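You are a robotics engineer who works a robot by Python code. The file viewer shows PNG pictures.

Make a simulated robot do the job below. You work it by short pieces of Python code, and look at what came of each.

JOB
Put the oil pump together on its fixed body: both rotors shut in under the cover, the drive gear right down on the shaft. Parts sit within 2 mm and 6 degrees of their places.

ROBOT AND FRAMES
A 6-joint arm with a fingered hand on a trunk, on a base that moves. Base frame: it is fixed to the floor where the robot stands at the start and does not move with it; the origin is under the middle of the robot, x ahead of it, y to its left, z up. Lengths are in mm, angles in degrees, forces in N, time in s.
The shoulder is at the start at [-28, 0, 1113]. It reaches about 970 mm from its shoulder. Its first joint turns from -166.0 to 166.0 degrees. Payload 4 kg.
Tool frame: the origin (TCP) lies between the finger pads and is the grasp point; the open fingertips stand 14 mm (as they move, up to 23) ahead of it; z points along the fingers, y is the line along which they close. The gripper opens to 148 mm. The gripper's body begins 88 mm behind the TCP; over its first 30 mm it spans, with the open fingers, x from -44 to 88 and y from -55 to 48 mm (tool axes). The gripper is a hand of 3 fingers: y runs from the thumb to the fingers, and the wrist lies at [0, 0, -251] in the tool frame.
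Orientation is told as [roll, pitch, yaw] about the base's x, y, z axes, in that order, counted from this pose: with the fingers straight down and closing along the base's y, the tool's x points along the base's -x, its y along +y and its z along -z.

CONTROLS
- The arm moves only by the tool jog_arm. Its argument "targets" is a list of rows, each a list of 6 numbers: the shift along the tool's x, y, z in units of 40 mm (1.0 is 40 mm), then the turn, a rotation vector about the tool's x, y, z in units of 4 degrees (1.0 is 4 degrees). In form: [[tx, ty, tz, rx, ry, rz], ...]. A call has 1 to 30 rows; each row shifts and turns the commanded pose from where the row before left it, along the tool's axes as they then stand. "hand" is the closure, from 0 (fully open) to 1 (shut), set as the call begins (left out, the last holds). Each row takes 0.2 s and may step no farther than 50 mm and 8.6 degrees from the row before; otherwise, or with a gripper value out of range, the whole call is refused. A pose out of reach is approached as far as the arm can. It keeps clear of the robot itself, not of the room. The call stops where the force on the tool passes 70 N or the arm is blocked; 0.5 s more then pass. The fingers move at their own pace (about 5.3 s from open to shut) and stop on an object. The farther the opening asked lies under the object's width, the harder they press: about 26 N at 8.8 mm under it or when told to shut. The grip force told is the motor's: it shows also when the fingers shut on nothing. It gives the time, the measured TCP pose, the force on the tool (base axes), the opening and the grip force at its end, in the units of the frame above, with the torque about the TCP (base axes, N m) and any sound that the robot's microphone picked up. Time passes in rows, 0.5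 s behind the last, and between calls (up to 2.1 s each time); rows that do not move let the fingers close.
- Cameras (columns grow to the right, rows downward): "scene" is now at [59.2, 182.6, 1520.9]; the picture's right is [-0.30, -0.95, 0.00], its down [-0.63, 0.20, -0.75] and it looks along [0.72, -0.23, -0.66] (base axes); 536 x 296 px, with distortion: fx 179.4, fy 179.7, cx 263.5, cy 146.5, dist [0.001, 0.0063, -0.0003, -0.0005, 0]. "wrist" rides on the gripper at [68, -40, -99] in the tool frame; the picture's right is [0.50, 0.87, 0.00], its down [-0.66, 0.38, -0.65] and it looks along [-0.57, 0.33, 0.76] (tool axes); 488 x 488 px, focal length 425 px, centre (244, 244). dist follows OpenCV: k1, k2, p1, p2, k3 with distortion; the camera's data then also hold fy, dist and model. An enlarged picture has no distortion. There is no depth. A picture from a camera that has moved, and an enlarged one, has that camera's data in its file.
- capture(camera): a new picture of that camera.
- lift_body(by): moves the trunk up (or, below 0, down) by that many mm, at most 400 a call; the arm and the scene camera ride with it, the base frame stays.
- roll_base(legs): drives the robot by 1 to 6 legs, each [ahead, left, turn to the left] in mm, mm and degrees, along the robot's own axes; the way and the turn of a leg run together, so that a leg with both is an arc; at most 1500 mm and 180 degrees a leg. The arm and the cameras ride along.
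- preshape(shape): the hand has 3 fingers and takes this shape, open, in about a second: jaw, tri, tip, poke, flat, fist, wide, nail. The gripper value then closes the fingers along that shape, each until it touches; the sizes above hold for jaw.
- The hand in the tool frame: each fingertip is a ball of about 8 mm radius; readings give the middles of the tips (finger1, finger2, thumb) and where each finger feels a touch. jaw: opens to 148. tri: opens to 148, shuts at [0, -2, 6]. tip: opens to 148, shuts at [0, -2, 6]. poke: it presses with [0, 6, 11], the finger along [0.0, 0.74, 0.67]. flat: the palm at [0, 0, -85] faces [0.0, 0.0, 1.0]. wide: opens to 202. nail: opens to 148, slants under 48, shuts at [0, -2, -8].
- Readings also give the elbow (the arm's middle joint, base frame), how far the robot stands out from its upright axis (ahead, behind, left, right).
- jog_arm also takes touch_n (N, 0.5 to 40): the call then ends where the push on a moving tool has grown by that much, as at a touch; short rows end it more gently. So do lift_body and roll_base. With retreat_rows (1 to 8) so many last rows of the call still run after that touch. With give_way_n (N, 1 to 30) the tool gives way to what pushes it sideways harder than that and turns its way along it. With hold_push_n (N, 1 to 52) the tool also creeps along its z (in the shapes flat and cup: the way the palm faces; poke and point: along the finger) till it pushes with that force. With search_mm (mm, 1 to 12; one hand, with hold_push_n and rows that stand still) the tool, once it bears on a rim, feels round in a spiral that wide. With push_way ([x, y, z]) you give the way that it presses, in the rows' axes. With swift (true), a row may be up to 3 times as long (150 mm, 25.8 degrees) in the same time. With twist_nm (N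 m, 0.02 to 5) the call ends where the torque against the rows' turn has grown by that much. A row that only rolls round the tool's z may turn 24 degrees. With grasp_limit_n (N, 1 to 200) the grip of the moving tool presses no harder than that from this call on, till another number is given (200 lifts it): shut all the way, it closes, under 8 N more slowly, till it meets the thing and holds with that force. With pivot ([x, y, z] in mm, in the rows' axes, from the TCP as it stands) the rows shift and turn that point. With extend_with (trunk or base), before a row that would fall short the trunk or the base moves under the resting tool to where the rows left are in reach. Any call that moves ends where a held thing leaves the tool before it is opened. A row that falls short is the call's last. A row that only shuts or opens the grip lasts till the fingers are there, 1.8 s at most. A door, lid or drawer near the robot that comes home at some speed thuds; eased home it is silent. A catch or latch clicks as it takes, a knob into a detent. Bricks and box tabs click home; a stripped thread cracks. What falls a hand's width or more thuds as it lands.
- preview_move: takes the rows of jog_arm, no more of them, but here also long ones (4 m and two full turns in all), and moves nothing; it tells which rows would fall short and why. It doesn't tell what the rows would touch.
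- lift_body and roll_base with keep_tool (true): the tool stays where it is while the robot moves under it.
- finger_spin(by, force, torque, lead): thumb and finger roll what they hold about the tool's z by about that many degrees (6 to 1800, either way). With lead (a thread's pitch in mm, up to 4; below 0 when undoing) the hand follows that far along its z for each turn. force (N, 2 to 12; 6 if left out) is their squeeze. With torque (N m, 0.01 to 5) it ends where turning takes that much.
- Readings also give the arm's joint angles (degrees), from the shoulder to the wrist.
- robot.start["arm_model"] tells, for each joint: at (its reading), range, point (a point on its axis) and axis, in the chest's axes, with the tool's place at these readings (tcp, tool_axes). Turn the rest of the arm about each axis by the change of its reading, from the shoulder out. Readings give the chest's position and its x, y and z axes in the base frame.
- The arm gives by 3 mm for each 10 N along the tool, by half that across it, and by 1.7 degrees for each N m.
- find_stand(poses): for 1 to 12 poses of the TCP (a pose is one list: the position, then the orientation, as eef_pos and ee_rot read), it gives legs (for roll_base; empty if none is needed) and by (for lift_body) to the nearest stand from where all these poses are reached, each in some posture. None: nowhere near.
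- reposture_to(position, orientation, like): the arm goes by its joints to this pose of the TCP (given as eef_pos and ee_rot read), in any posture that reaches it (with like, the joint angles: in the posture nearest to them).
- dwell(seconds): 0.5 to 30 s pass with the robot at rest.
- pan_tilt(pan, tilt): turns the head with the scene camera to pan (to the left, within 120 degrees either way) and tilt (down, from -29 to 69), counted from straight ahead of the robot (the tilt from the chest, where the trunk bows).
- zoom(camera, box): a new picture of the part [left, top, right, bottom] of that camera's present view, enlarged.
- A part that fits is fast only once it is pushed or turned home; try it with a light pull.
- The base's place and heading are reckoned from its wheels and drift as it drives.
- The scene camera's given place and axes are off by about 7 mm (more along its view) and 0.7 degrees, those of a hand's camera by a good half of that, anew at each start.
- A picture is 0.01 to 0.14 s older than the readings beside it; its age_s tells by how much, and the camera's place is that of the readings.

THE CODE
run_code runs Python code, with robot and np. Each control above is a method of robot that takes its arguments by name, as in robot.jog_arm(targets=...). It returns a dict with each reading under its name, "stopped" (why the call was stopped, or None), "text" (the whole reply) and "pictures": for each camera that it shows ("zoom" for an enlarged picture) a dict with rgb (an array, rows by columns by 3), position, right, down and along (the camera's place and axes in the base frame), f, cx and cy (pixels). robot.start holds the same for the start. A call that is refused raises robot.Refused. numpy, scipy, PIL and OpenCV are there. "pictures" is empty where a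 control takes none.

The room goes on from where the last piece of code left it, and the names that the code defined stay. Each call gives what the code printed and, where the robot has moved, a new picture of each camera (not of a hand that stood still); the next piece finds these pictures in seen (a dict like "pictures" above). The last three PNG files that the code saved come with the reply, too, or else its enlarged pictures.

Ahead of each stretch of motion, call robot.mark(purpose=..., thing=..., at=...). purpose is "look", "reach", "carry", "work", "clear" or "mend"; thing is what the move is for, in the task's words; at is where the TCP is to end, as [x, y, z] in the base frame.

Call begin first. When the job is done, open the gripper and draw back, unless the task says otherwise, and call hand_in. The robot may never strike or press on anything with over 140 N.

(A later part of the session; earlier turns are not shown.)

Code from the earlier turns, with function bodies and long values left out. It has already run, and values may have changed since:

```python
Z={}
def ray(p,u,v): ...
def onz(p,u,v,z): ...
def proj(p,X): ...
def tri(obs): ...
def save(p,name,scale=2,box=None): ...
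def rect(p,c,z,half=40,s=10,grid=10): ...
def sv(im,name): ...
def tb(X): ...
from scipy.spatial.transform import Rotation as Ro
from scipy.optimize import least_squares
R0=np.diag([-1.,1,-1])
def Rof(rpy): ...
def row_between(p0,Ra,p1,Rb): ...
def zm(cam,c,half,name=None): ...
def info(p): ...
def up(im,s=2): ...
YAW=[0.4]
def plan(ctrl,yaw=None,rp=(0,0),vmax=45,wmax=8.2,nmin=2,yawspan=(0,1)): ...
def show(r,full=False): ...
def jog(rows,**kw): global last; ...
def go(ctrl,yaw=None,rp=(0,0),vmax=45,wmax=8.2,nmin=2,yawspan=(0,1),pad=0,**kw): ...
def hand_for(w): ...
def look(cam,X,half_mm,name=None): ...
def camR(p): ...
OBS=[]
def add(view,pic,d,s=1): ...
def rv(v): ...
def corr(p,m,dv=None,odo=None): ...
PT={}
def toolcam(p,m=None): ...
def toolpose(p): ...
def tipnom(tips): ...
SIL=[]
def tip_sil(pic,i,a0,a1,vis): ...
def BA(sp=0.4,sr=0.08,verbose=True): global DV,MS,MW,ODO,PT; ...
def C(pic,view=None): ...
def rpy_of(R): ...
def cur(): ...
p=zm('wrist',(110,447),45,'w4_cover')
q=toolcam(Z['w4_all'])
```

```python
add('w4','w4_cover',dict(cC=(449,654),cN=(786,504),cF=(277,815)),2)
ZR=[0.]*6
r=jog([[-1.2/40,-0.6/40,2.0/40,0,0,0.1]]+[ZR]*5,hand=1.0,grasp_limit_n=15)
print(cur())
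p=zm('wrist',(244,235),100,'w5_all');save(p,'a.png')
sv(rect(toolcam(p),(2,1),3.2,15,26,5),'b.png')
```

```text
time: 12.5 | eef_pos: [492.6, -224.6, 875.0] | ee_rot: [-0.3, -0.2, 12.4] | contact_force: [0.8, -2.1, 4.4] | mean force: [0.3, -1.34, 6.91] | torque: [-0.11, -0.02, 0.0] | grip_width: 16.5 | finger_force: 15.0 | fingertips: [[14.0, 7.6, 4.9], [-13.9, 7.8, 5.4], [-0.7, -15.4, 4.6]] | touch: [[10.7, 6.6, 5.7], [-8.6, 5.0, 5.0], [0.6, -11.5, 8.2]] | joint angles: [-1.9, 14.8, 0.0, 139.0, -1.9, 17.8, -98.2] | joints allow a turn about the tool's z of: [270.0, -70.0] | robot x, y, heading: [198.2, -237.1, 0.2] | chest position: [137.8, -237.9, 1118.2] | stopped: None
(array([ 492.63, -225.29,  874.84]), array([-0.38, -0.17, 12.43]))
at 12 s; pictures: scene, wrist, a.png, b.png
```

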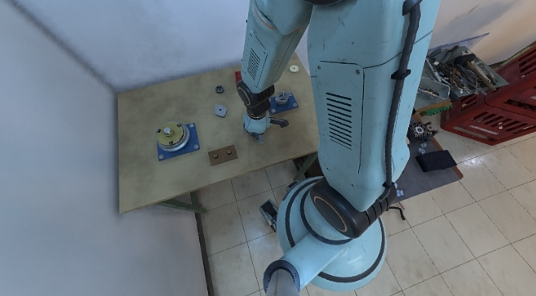

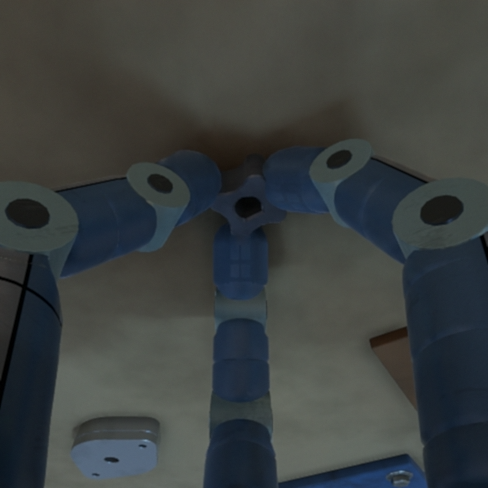

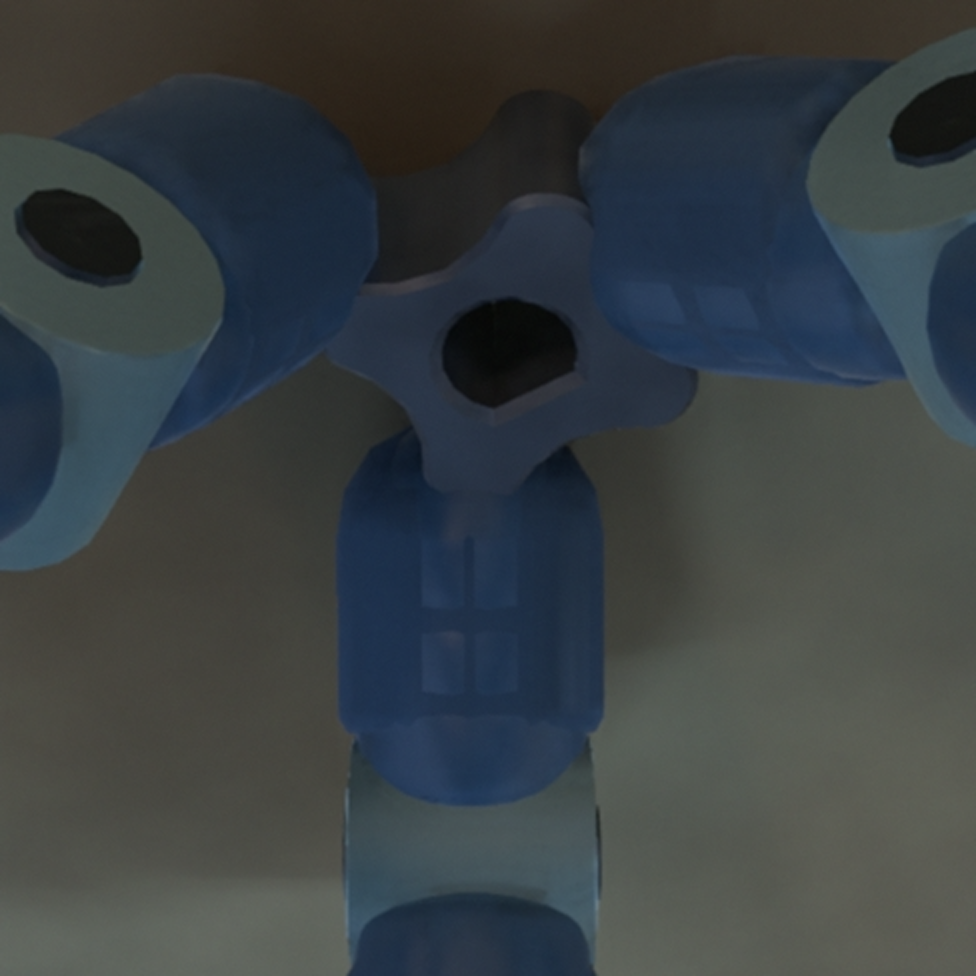

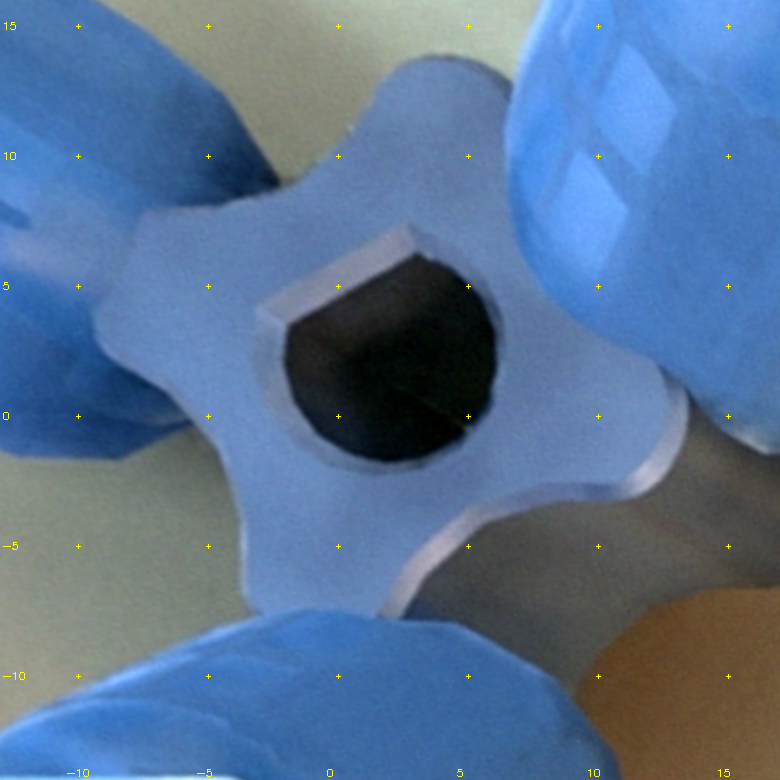

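```python
zm('wrist',(114,447),48,'w5_cover')
robot.mark(purpose='carry',thing='inner rotor',at=[564,-391,920])
r=jog([[0,0,-2/40,0,0,0],[0,0,-4/40,0,0,0],[0,0,-5/40,0,0,0]])
print(cur())
p=zm('wrist',(244,235),100,'w6_all');save(p,'a.png')
sv(rect(toolcam(p),(2,1),5,15,26,5),'b.png')
p=look('scene',[490,-223,880],45,'s6_inner');save(p,'c.png')
```

```text
time: 13.6 | eef_pos: [492.9, -223.8, 885.3] | ee_rot: [-0.1, 0.0, 12.2] | contact_force: [0.7, -0.4, -0.4] | torque: [-0.04, 0.01, -0.02] | grip_width: 16.7 | finger_force: 14.9 | fingertips: [[14.0, 7.6, 4.9], [-13.9, 7.8, 5.4], [-0.1, -13.5, 6.6]] | touch: [[10.0, 6.1, 5.1], [-9.4, 4.4, 5.6], [-0.2, -9.2, 5.1]] | joint angles: [-1.8, 13.2, 0.0, 138.9, -1.2, 19.6, -99.0] | joints allow a turn about the tool's z of: [270.0, -70.0] | robot x, y, heading: [198.2, -237.1, 0.2] | chest position: [138.0, -237.8, 1118.3] | stopped: None
(array([ 491.74, -224.38,  885.39]), array([-0.09, -0.05, 12.29]))
at 14 s; pictures: scene, wrist, a.png, b.png, c.png
```

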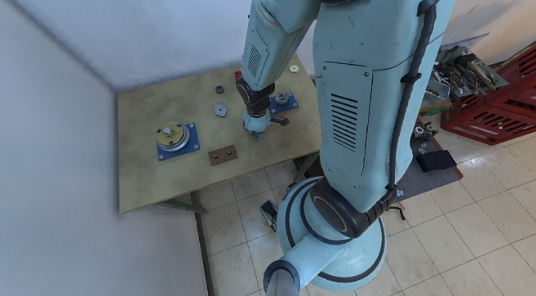

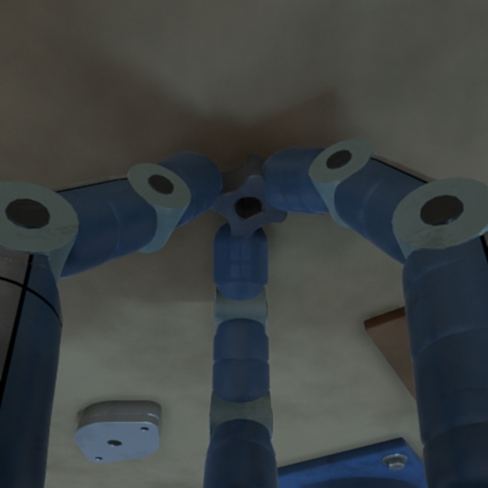

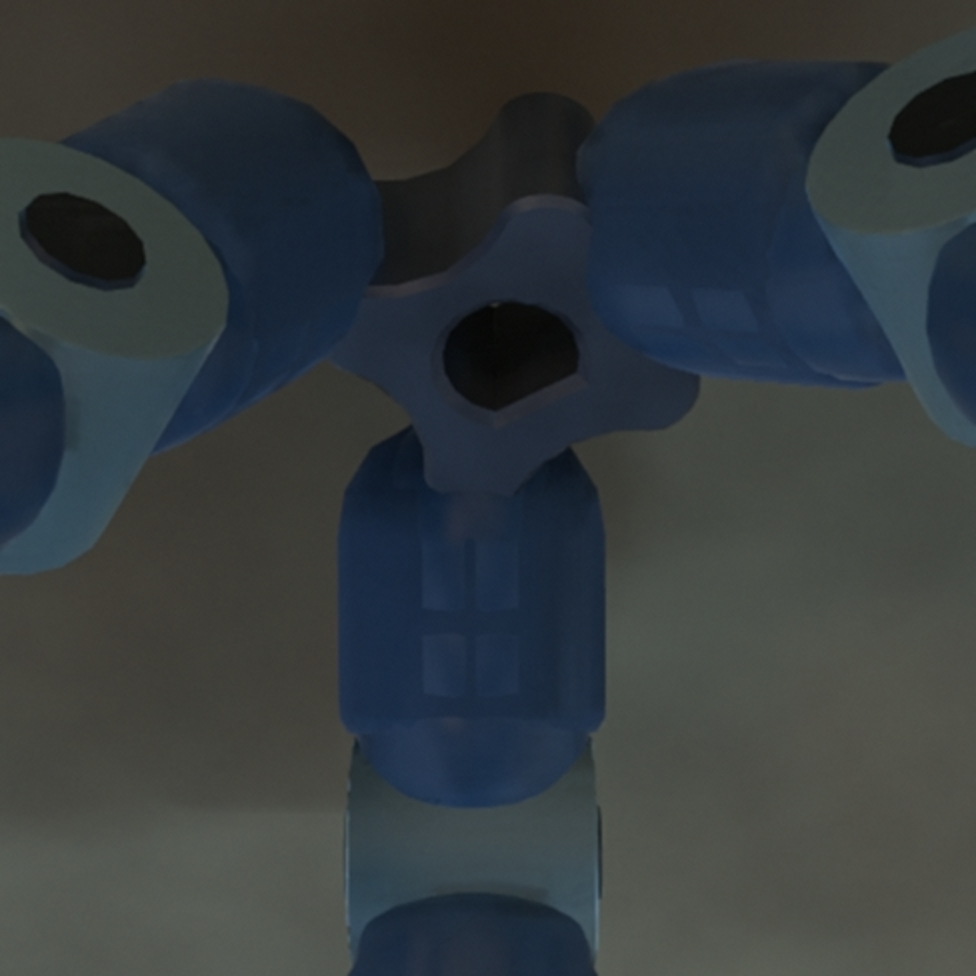

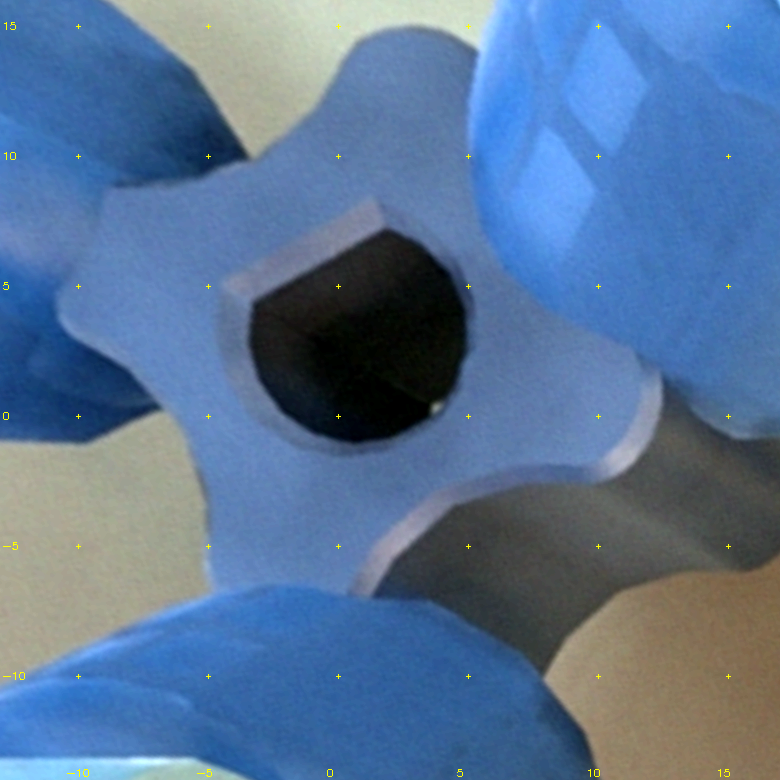

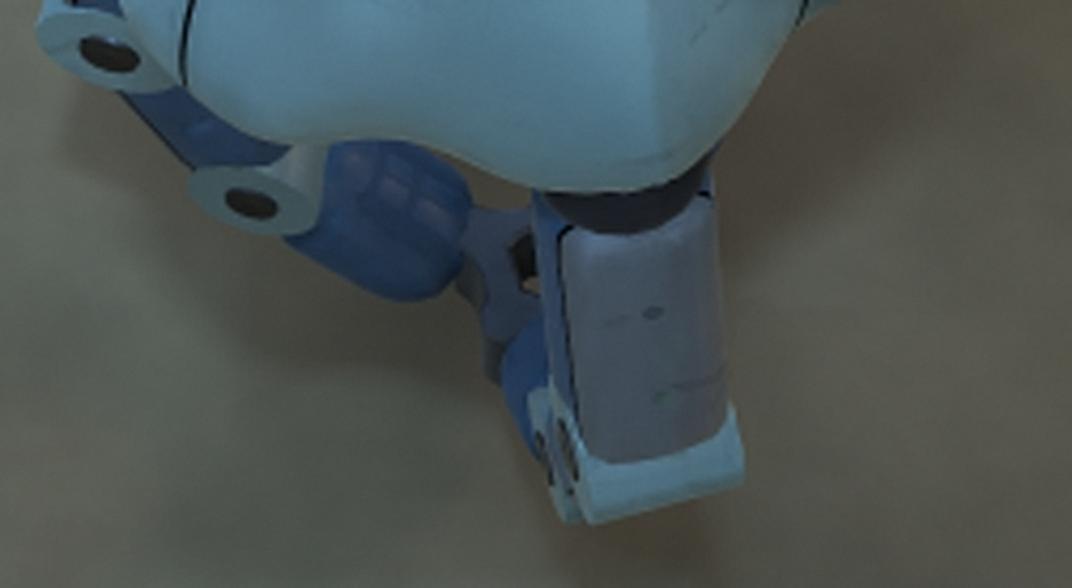

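```python
zm('wrist',(118,433),48,'w6_cover')
r=go([[494,-228,965],[555,-366,985],[565.3,-388.7,971]],yaw=-167.5,wmax=8.4)
print(cur())
p=look('wrist',[567,-392,908],38,'w7_body');save(p,'a.png')
p=zm('wrist',(244,235),100,'w7_all');save(p,'b.png')
p=look('scene',[567,-392,930],65,'s7_body');save(p,'c.png')
```

```text
time: 18.8 | eef_pos: [565.3, -388.9, 969.7] | ee_rot: [0.2, 0.1, -167.5] | contact_force: [-0.3, 0.3, 0.3] | torque: [-0.02, 0.0, 0.0] | grip_width: 16.7 | finger_force: 15.3 | fingertips: [[14.0, 7.6, 4.9], [-13.9, 7.8, 5.4], [-0.1, -13.5, 6.6]] | touch: [[9.8, 6.8, 5.3], [-9.4, 5.0, 5.0], [0.1, -9.0, 4.5]] | joint angles: [22.3, 12.6, 0.0, 117.6, 4.6, 42.0, 52.6] | joints allow a turn about the tool's z of: [120.0, -220.0] | robot x, y, heading: [198.2, -237.1, 0.2] | chest position: [138.0, -237.8, 1118.3] | stopped: None
(array([ 566.3 , -388.62,  970.56]), array([   0.3 ,    0.13, -167.61]))
at 19 s; pictures: scene, wrist, a.png, b.png, c.png
```

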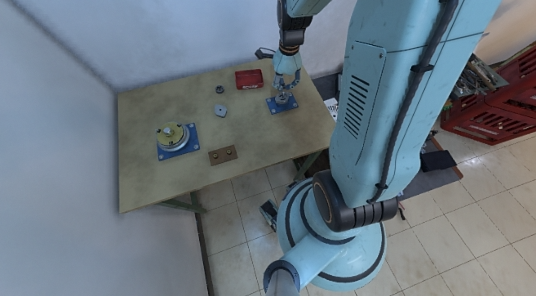

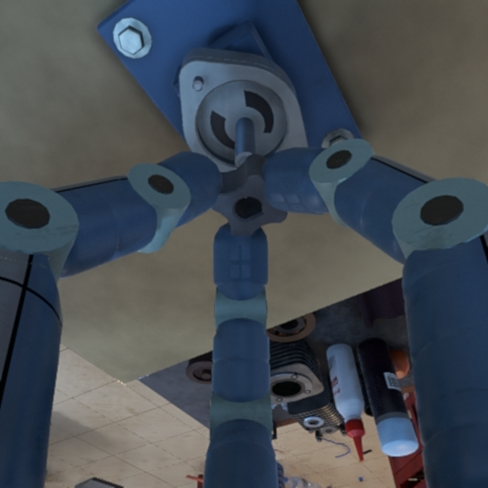

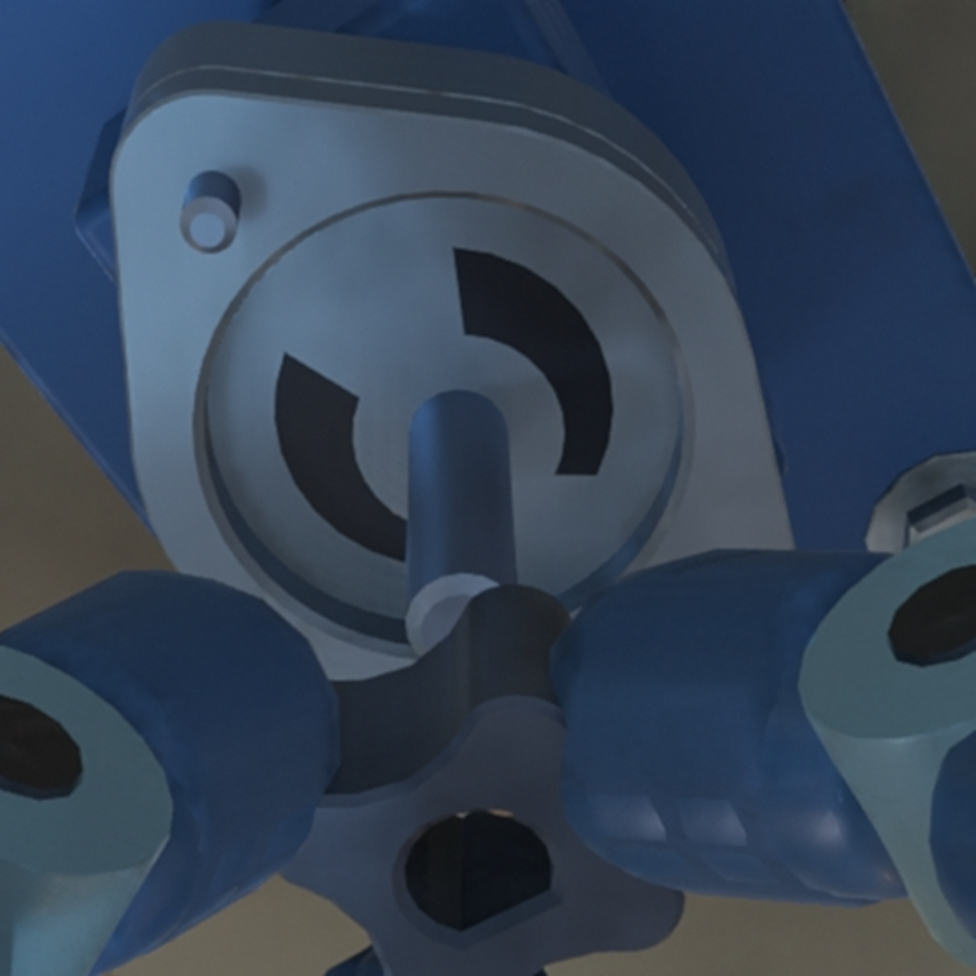

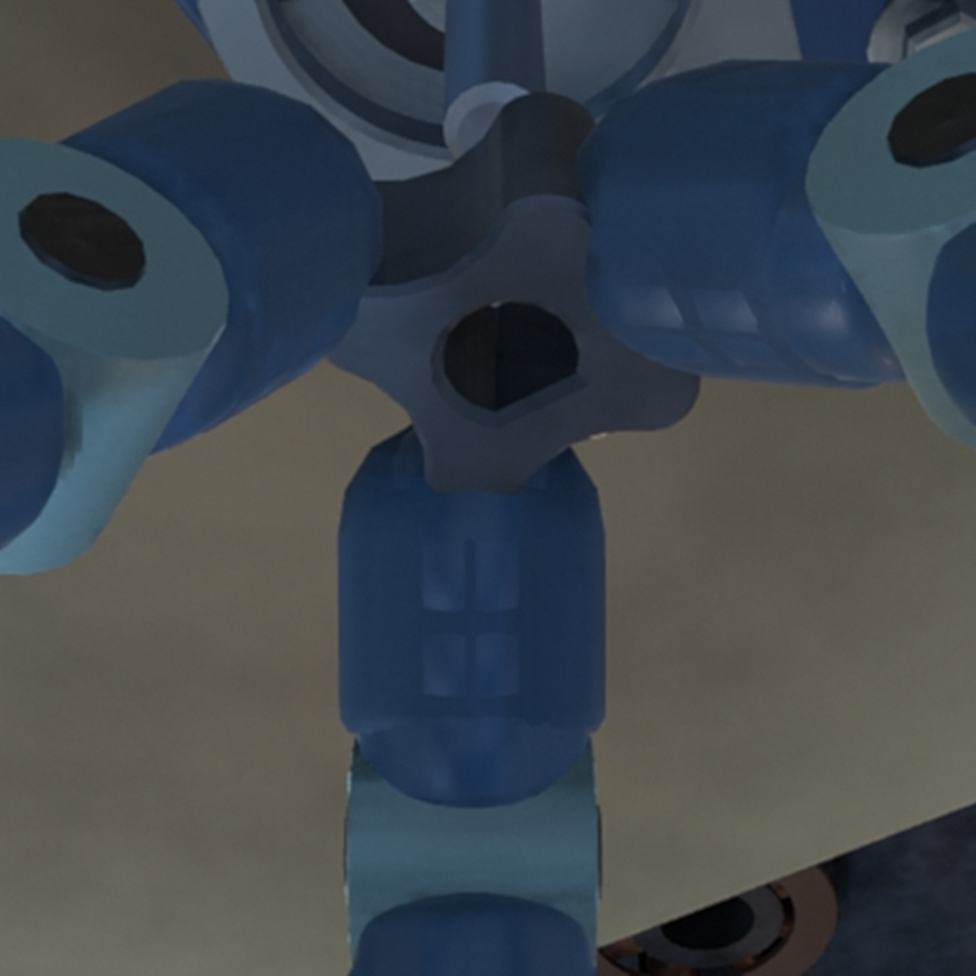

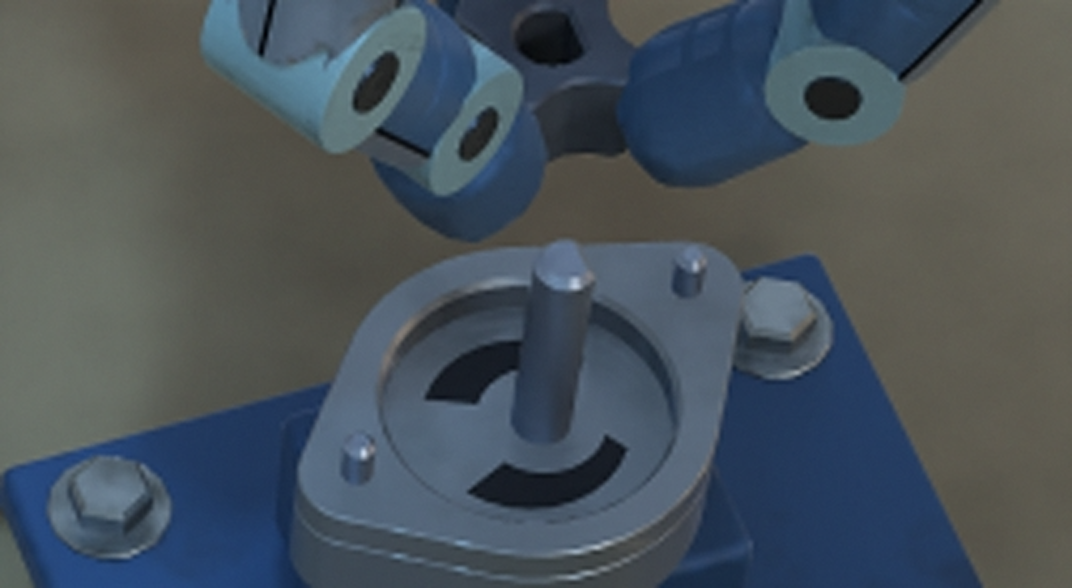

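```python
add('w7','w7_body',dict(dL=(207,230),A4=(286,352),A3=(359,398),B4=(453,247),B3=(465,334),B1=(599,475),B2=(556,474),sh=(461,630)),2)
add('s7','s7_body',dict(dL=(359,441),dR=(691,254),sh=(564,258),A4=(468,492),A3=(507,464),A2=(606,435),A1=(627,448),B4=(425,399),B3=(478,404),i7=(549,37)),2)
add('w7','w7_all',dict(i7=(510,359)),2)
BA(sp=0.5,sr=0.08)
p=look('scene',[567,-392,950],45,'s7_rot');save(p,'a.png')
sv(np.hstack([rect(C('w7_all'),PT['i7'],PT['i7'][2],15,26,5),rect(C('w7_body'),PT['sh'],PT['A3'][2],15,26,5)]),'b.png')
```

```text
cost 48.224179309038334 n 170 max px 1.3975586173515921 sil rms 0.3449150938725976 dr 0.2695820639751983
MW [ 2.16  1.94  2.41 -0.56 -0.18  0.44] [0.2  0.26 0.42 0.09 0.07 0.09]
MS [-3.52 -1.01  4.99 -0.3   0.27 -0.08] [1.74 1.8  1.37 0.15 0.13 0.09]
odo [-4.14 -2.06  0.36]
s0 [-0.07  0.03 -0.   -0.01 -0.   -0.01]
s1 [ 0.12 -0.06 -0.02 -0.01  0.01  0.01]
s7 [-0.04  0.03 -0.03  0.02 -0.   -0.01]
w0 [ 0.06 -0.04  0.19  0.06  0.04  0.  ]
w1 [-0.41  0.39  0.08  0.01 -0.01 -0.02]
w2 [0.14 0.22 0.32 0.02 0.   0.07]
w3 [-0.24 -1.14 -0.31 -0.06 -0.   -0.05]
w4 [-0.31 -0.21  0.39  0.02 -0.07 -0.  ]
w7 [ 0.74  0.79 -0.63  0.06 -0.04 -0.01]
A1 [ 555.04 -399.66  900.26] [0.38 0.32 0.62]
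A2 [ 558.06 -398.75  900.54] [0.38 0.32 0.62]
A3 [ 562.01 -385.31  900.35] [0.35 0.31 0.59]
A4 [ 561.05 -378.62  900.31] [0.34 0.31 0.59]
B1 [ 569.89 -404.01  900.38] [0.36 0.32 0.6 ]
B2 [ 567.76 -401.46  900.47] [0.36 0.32 0.6 ]
B3 [ 571.47 -388.13  900.16] [0.37 0.36 0.7 ]
B4 [ 575.94 -382.88  900.22] [0.37 0.36 0.71]
cC [ 674.39 -161.84  872.34] [0.55 0.5  0.7 ]
cF [ 699.86 -157.81  872.31] [0.58 0.53 0.73]
cN [ 647.11 -158.54  872.29] [0.53 0.49 0.68]
dL [ 568.55 -366.16  911.14] [0.34 0.31 0.57]
dR [ 568.53 -418.91  911.11] [0.38 0.32 0.62]
gC [ 686.43 -554.3   868.15] [0.73 0.46 1.03]
i7 [ 569.69 -389.63  967.14] [0.37 0.36 0.57]
iC [ 489.43 -224.62  872.04] [0.35 0.37 0.58]
oC [ 773.45 -211.94  871.58] [0.69 0.57 0.86]
sh [ 565.   -393.31  930.38] [0.34 0.31 0.55]
at 19 s; pictures: a.png, b.png
```

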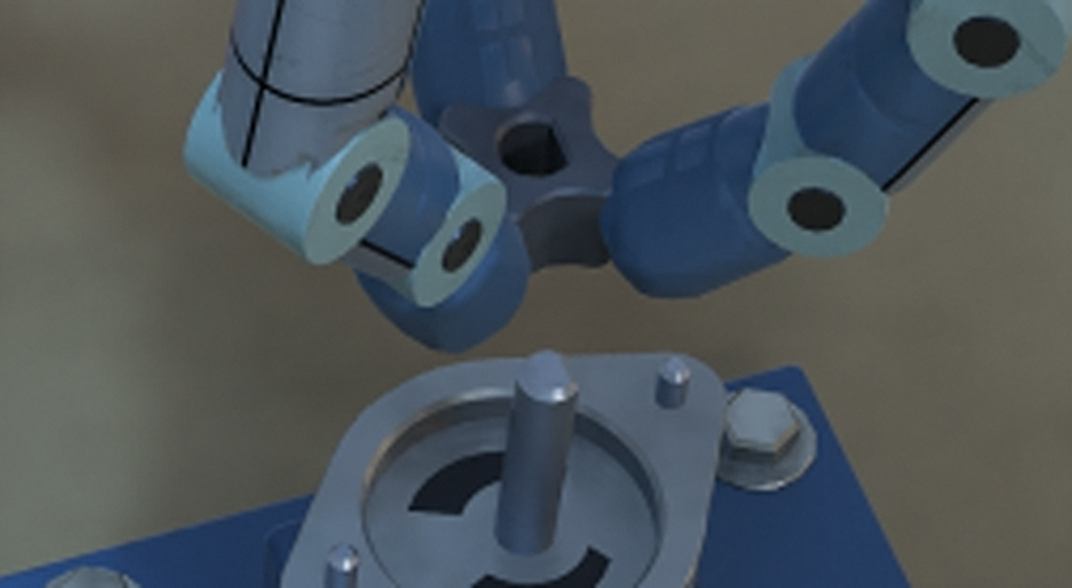

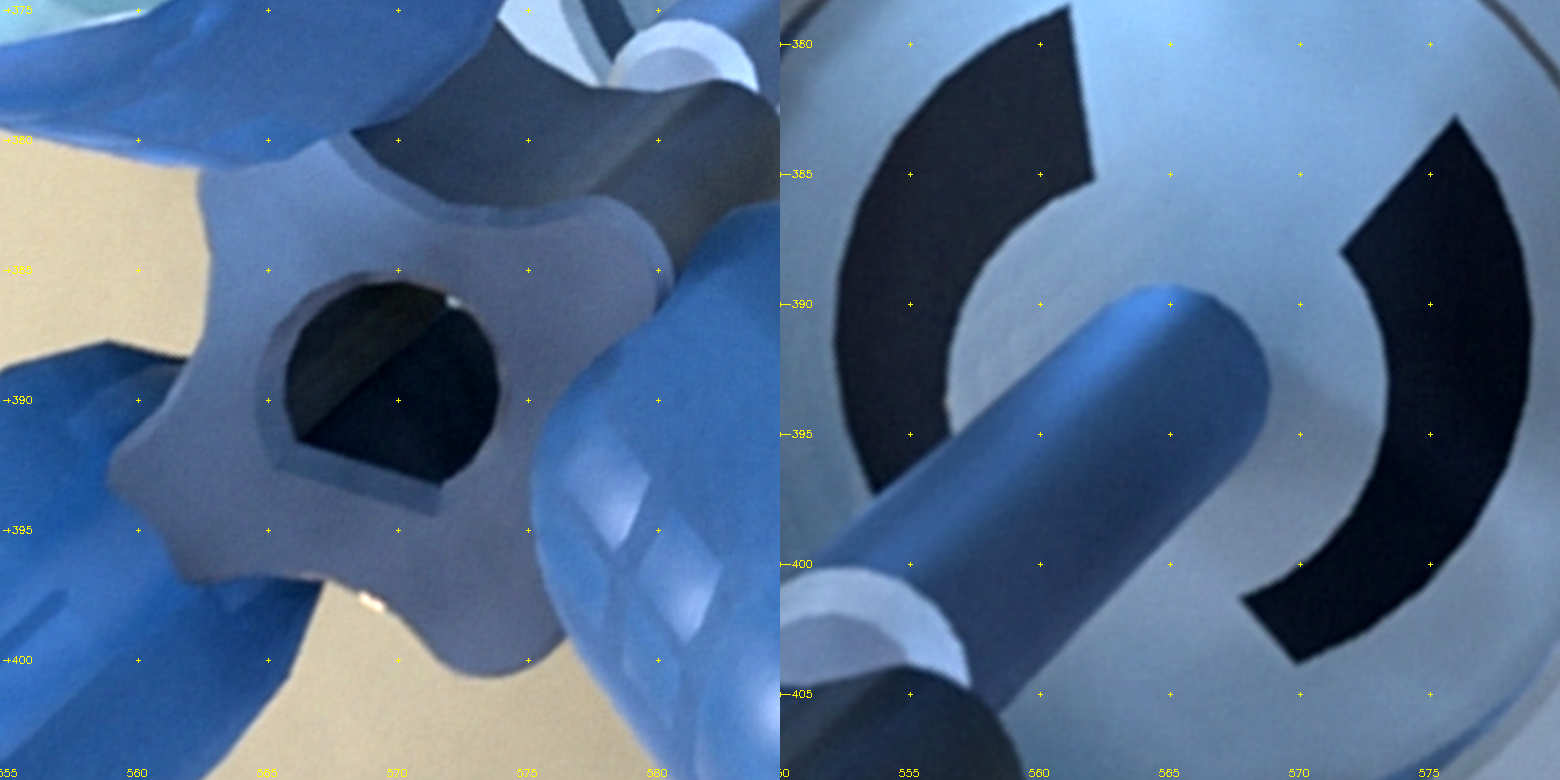

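```python
def ang(p,a,b,z,s=2):
    A=onz(p,a[0]/s,a[1]/s,z);B=onz(p,b[0]/s,b[1]/s,z);d=B-A;return round(float((np.degrees(np.arctan2(d[1],d[0]))+90)%180-90),1),round(float(np.linalg.norm(d)),2)
print(ang(C('w2_body'),(494,376),(546,347),900.3),ang(C('w1_body'),(462,472),(512,440),900.3),ang(C('w2_body'),(460,603),(517,575),929.2),ang(C('w1_body'),(514,700),(568,669),929.2))
def rel(ctrl,dyaw=0,**kw):
    p,e=cur();kw.setdefault('rp',None)
    return go([p+np.array(c) for c in ctrl],yaw=e[2]+dyaw,**kw)
r=rel([[-4.7,-3.7,-8],[-4.7,-3.7,-22.5]],dyaw=1.3,vmax=6)
print(cur())
p=zm('wrist',(244,175),110,'w8_all');save(p,'a.png')
p=look('scene',[565,-393,925],45,'s8_body');save(p,'b.png')
```

```text
(-14.9, 5.67) (-16.0, 5.46) (-16.8, 5.64) (-18.2, 5.47)
time: 20.2 | eef_pos: [561.0, -391.9, 946.1] | ee_rot: [0.2, 0.3, -166.5] | contact_force: [-0.7, 0.4, -1.1] | torque: [-0.01, -0.01, 0.0] | grip_width: 16.7 | finger_force: 15.3 | fingertips: [[14.0, 7.6, 4.9], [-13.9, 7.8, 5.4], [-0.1, -13.5, 6.6]] | touch: [[9.8, 5.8, 4.8], [-9.8, 5.0, 5.0], [0.0, -9.0, 4.2]] | joint angles: [22.8, 14.6, 0.0, 119.4, 5.0, 38.2, 50.3] | joints allow a turn about the tool's z of: [120.0, -220.0] | robot x, y, heading: [198.2, -237.1, 0.2] | chest position: [138.1, -237.8, 1118.3] | stopped: None
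(array([ 560.75, -390.91,  947.24]), array([   0.25,    0.11, -166.44]))
at 20 s; pictures: scene, wrist, a.png, b.png
```

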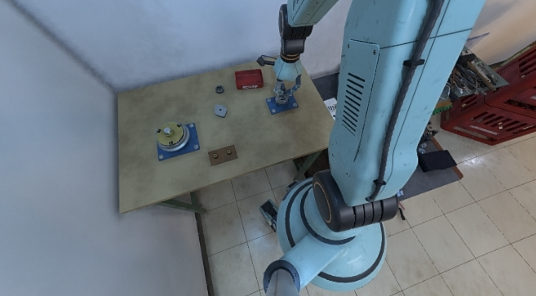

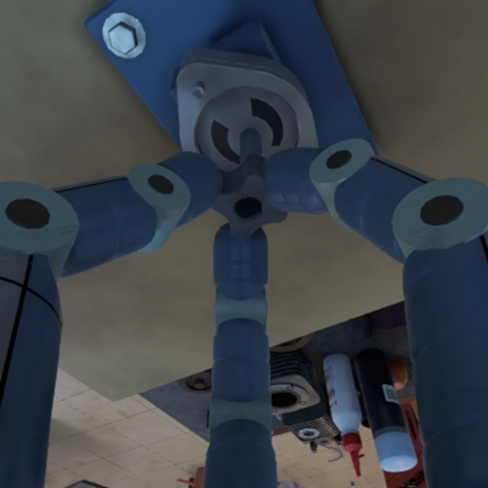

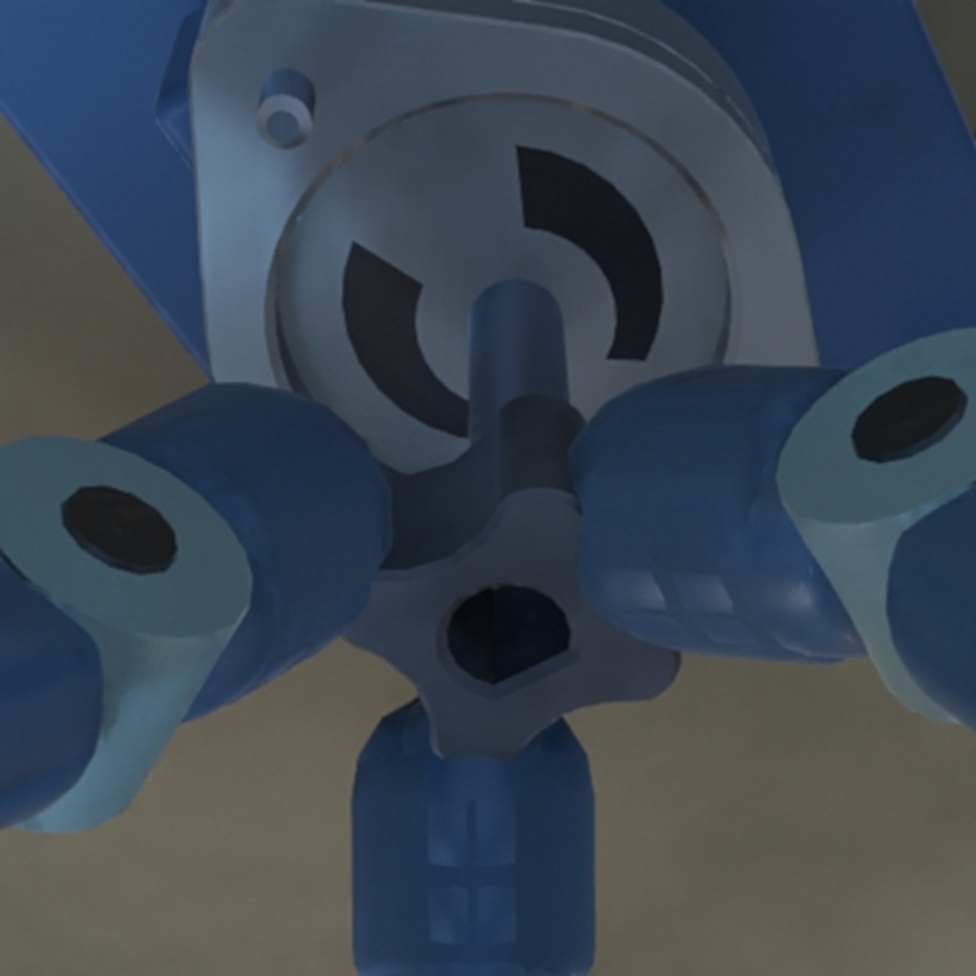

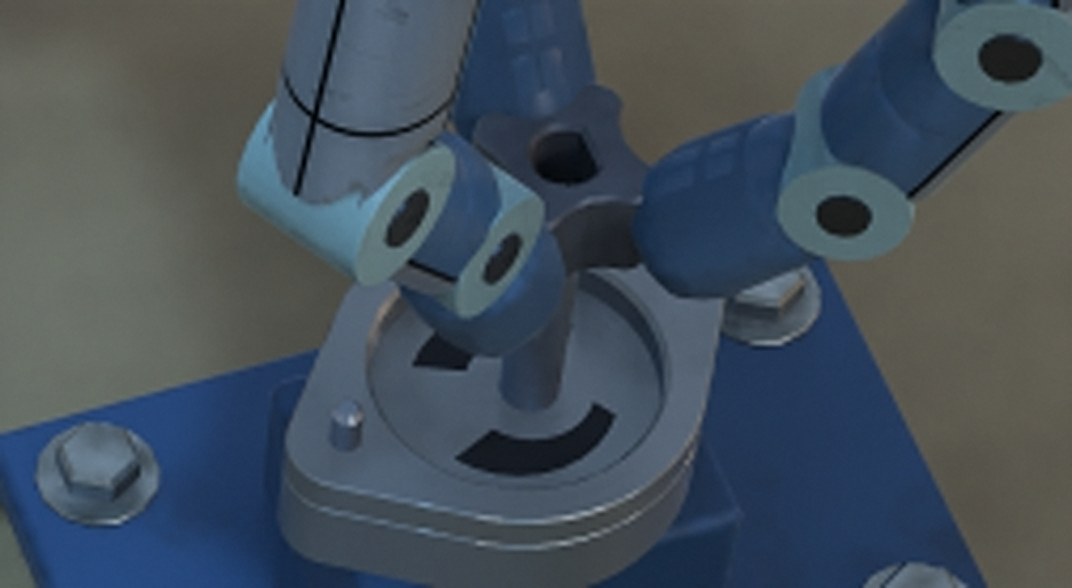

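```python
def loc(pic,d,s=2,sp=0.6,sr=0.08,view=None):
    p=Z[pic];m=MW if p['cam']=='wrist' else MS
    def f(x):
        q=corr(p,m,x)
        return np.r_[np.ravel([proj(q,PT[k])-np.array(uv)/s for k,uv in d.items()])/0.7,x/([sp]*3+[sr]*3)]
    o=least_squares(f,np.zeros(6));DV[view or pic.split('_')[0]]=o.x
    print(pic,'dv',o.x,'max px',np.abs(o.fun[:-6]).max()*0.7)
    return corr(p,m,o.x)
qw=loc('w8_all',dict(dL=(283,127),A4=(353,241),A3=(422,285),B4=(516,145),B3=(525,226),B1=(645,360),B2=(606,358)))
qs=loc('s8_body',dict(dL=(347,408),A4=(455,458),A3=(494,430),A2=(594,401),A1=(615,414),B4=(412,364),B3=(466,370)))
X,res=tri([(qw,508/2,637/2),(qs,565/2,156/2)]);print(X,res,X-PT['sh'])
print(ang(qw,(495,684),(569,649),X[2]-.7))
```

```text
w8_all dv [ 0.6   0.43  0.36 -0.02 -0.01 -0.01] max px 0.8912598039038357
s8_body dv [-0.02  0.   -0.07  0.01  0.02  0.01] max px 0.7660704122949369
[ 563.91 -392.4   944.71] [np.float64(0.07901481073077105), np.float64(0.07901481073083014)] [-1.09  0.91 14.33]
(-16.2, 5.83)
at 20 s; pictures: none, as the robot has not moved
```

```python
def steps(ds,dyaws=None):
    p,e=cur();rows=[];Ra=Rof(e)
    for i,d in enumerate(ds):
        Rb=(rv([0,0,dyaws[i]]) if np.isscalar(dyaws[i]) else rv(dyaws[i]))@Ra if dyaws is not None and i<len(dyaws) else Ra
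        rows.append([float(x) for x in row_between(np.zeros(3),Ra,np.array(d,float),Rb)]);Ra=Rb
    return rows
robot.mark(purpose='carry',thing='inner rotor',at=[562,-392,920])
r=jog(steps([[0.75,-0.65,-0.4],[0.3,-0.25,-0.6]]+[[0,0,-1]]*6+[[0,0,-2]]*9+[[0,0,-1.3],[0,0,-1]]),touch_n=5)
print(cur())
p=zm('wrist',(244,195),110,'w9_all');save(p,'a.png')
p=look('scene',[565,-393,915],45,'s9_body');save(p,'b.png')
```

```text
time: 24.1 | eef_pos: [560.4, -391.8, 919.6] | ee_rot: [0.2, 0.3, -166.5] | contact_force: [0.4, -0.3, -0.1] | torque: [0.0, 0.0, 0.02] | grip_width: 16.8 | finger_force: 14.8 | fingertips: [[14.0, 7.6, 4.9], [-13.2, 6.7, 4.9], [-0.6, -15.0, 5.7]] | touch: [[10.0, 4.5, 5.7], [-9.0, 5.4, 4.8], [0.2, -9.8, 5.9]] | joint angles: [22.7, 17.8, 0.0, 120.0, 5.5, 34.4, 49.9] | joints allow a turn about the tool's z of: [120.0, -220.0] | robot x, y, heading: [198.2, -237.1, 0.2] | chest position: [138.1, -237.8, 1118.3] | stopped: None
(array([ 561.97, -392.85,  920.54]), array([   0.24,    0.2 , -166.36]))
at 24 s; pictures: scene, wrist, a.png, b.png
```

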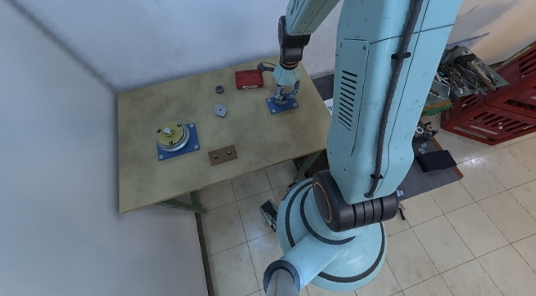

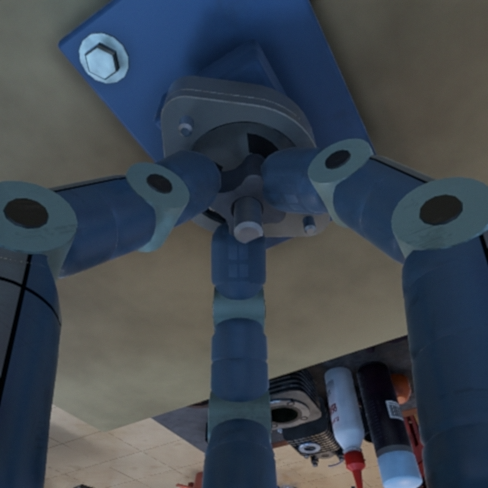

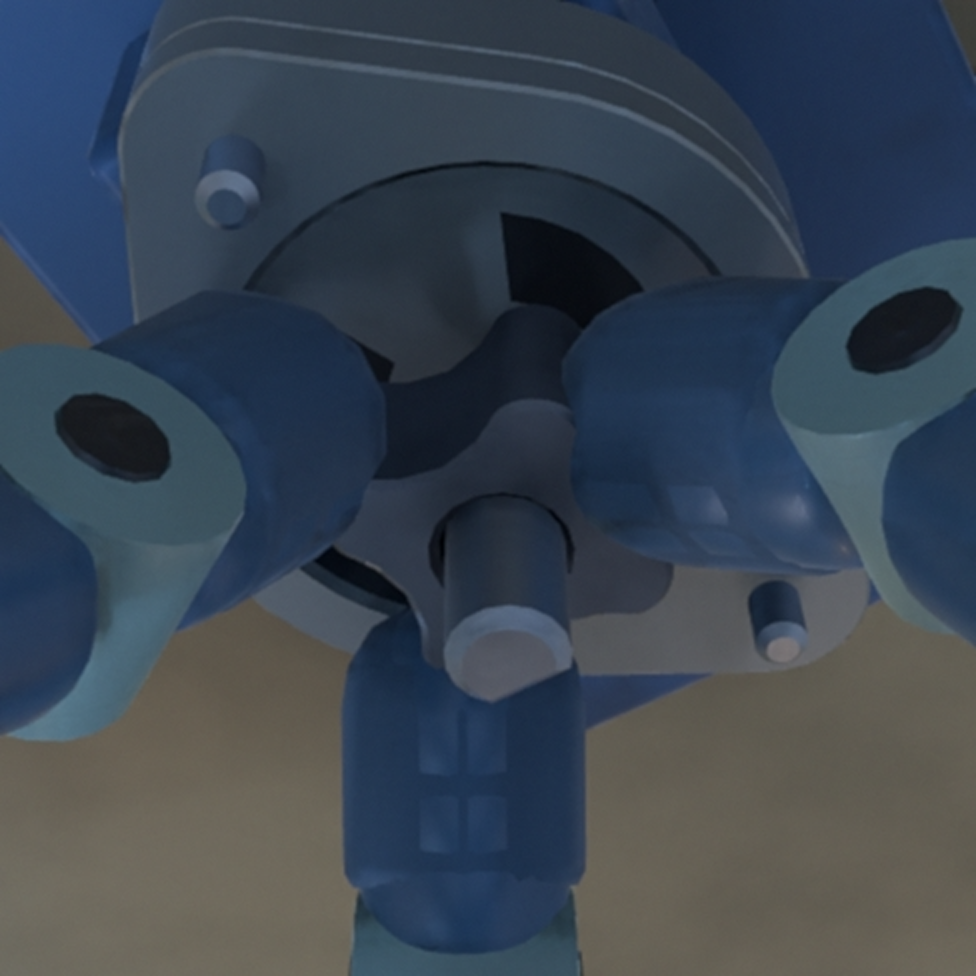

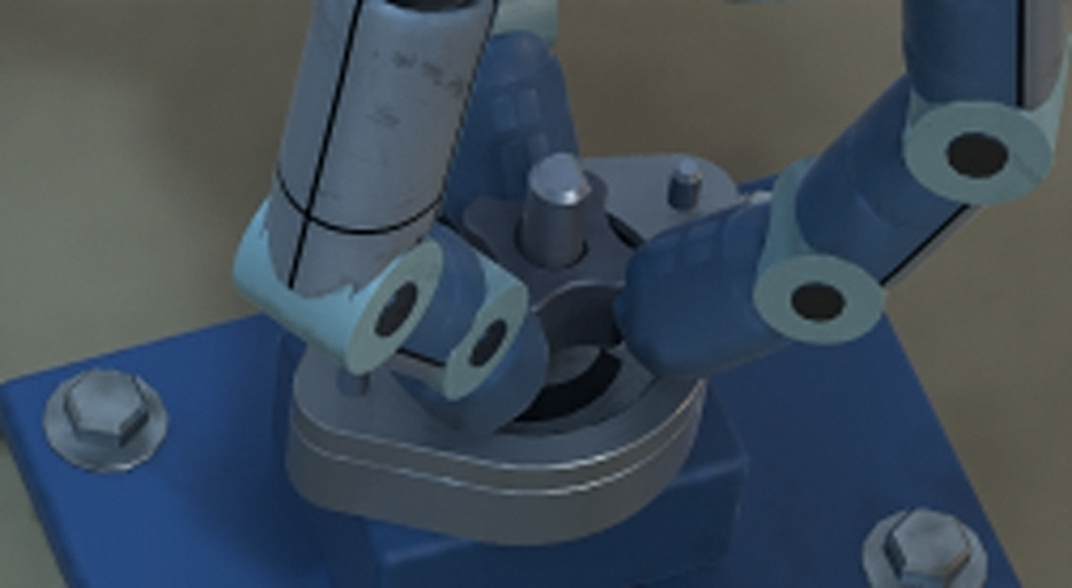

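```python
add('w8','w8_all',dict(dL=(283,127),A4=(353,241),A3=(422,285),B4=(516,145),B3=(525,226),B1=(645,360),B2=(606,358)),2)
add('w9','w9_all',dict(dL=(226,208),dR=(782,650),B4=(500,212),sh=(507,668),A3=(393,364)),2)
robot.mark(purpose='clear',thing='inner rotor',at=[562,-392,956])
r=jog([ZR]*2+steps([[0,0,3],[0,0,7],[0,0,11],[0,0,10],[0,0,5]]),hand=hand_for(54))
print(cur())
p=look('wrist',[565,-393,908],37,'w10_body');save(p,'a.png')
p=look('scene',[565,-393,910],45,'s10_body');save(p,'b.png')
```

```text
time: 27.1 | eef_pos: [563.0, -393.0, 955.1] | ee_rot: [0.2, 0.3, -166.6] | contact_force: [-0.8, -0.8, 1.1] | torque: [-0.01, 0.02, 0.02] | grip_width: 54.7 | finger_force: 0.1 | fingertips: [[30.0, 18.7, 5.5], [-32.8, 17.5, 6.9], [-0.5, -34.7, 6.3]] | joint angles: [23.0, 13.9, 0.0, 118.8, 5.0, 39.5, 50.4] | joints allow a turn about the tool's z of: [120.0, -220.0] | robot x, y, heading: [198.2, -237.1, 0.2] | chest position: [138.0, -237.8, 1118.3] | stopped: None
(array([ 561.8 , -392.37,  955.23]), array([   0.28,    0.22, -166.39]))
at 27 s; pictures: scene, wrist, a.png, b.png
```

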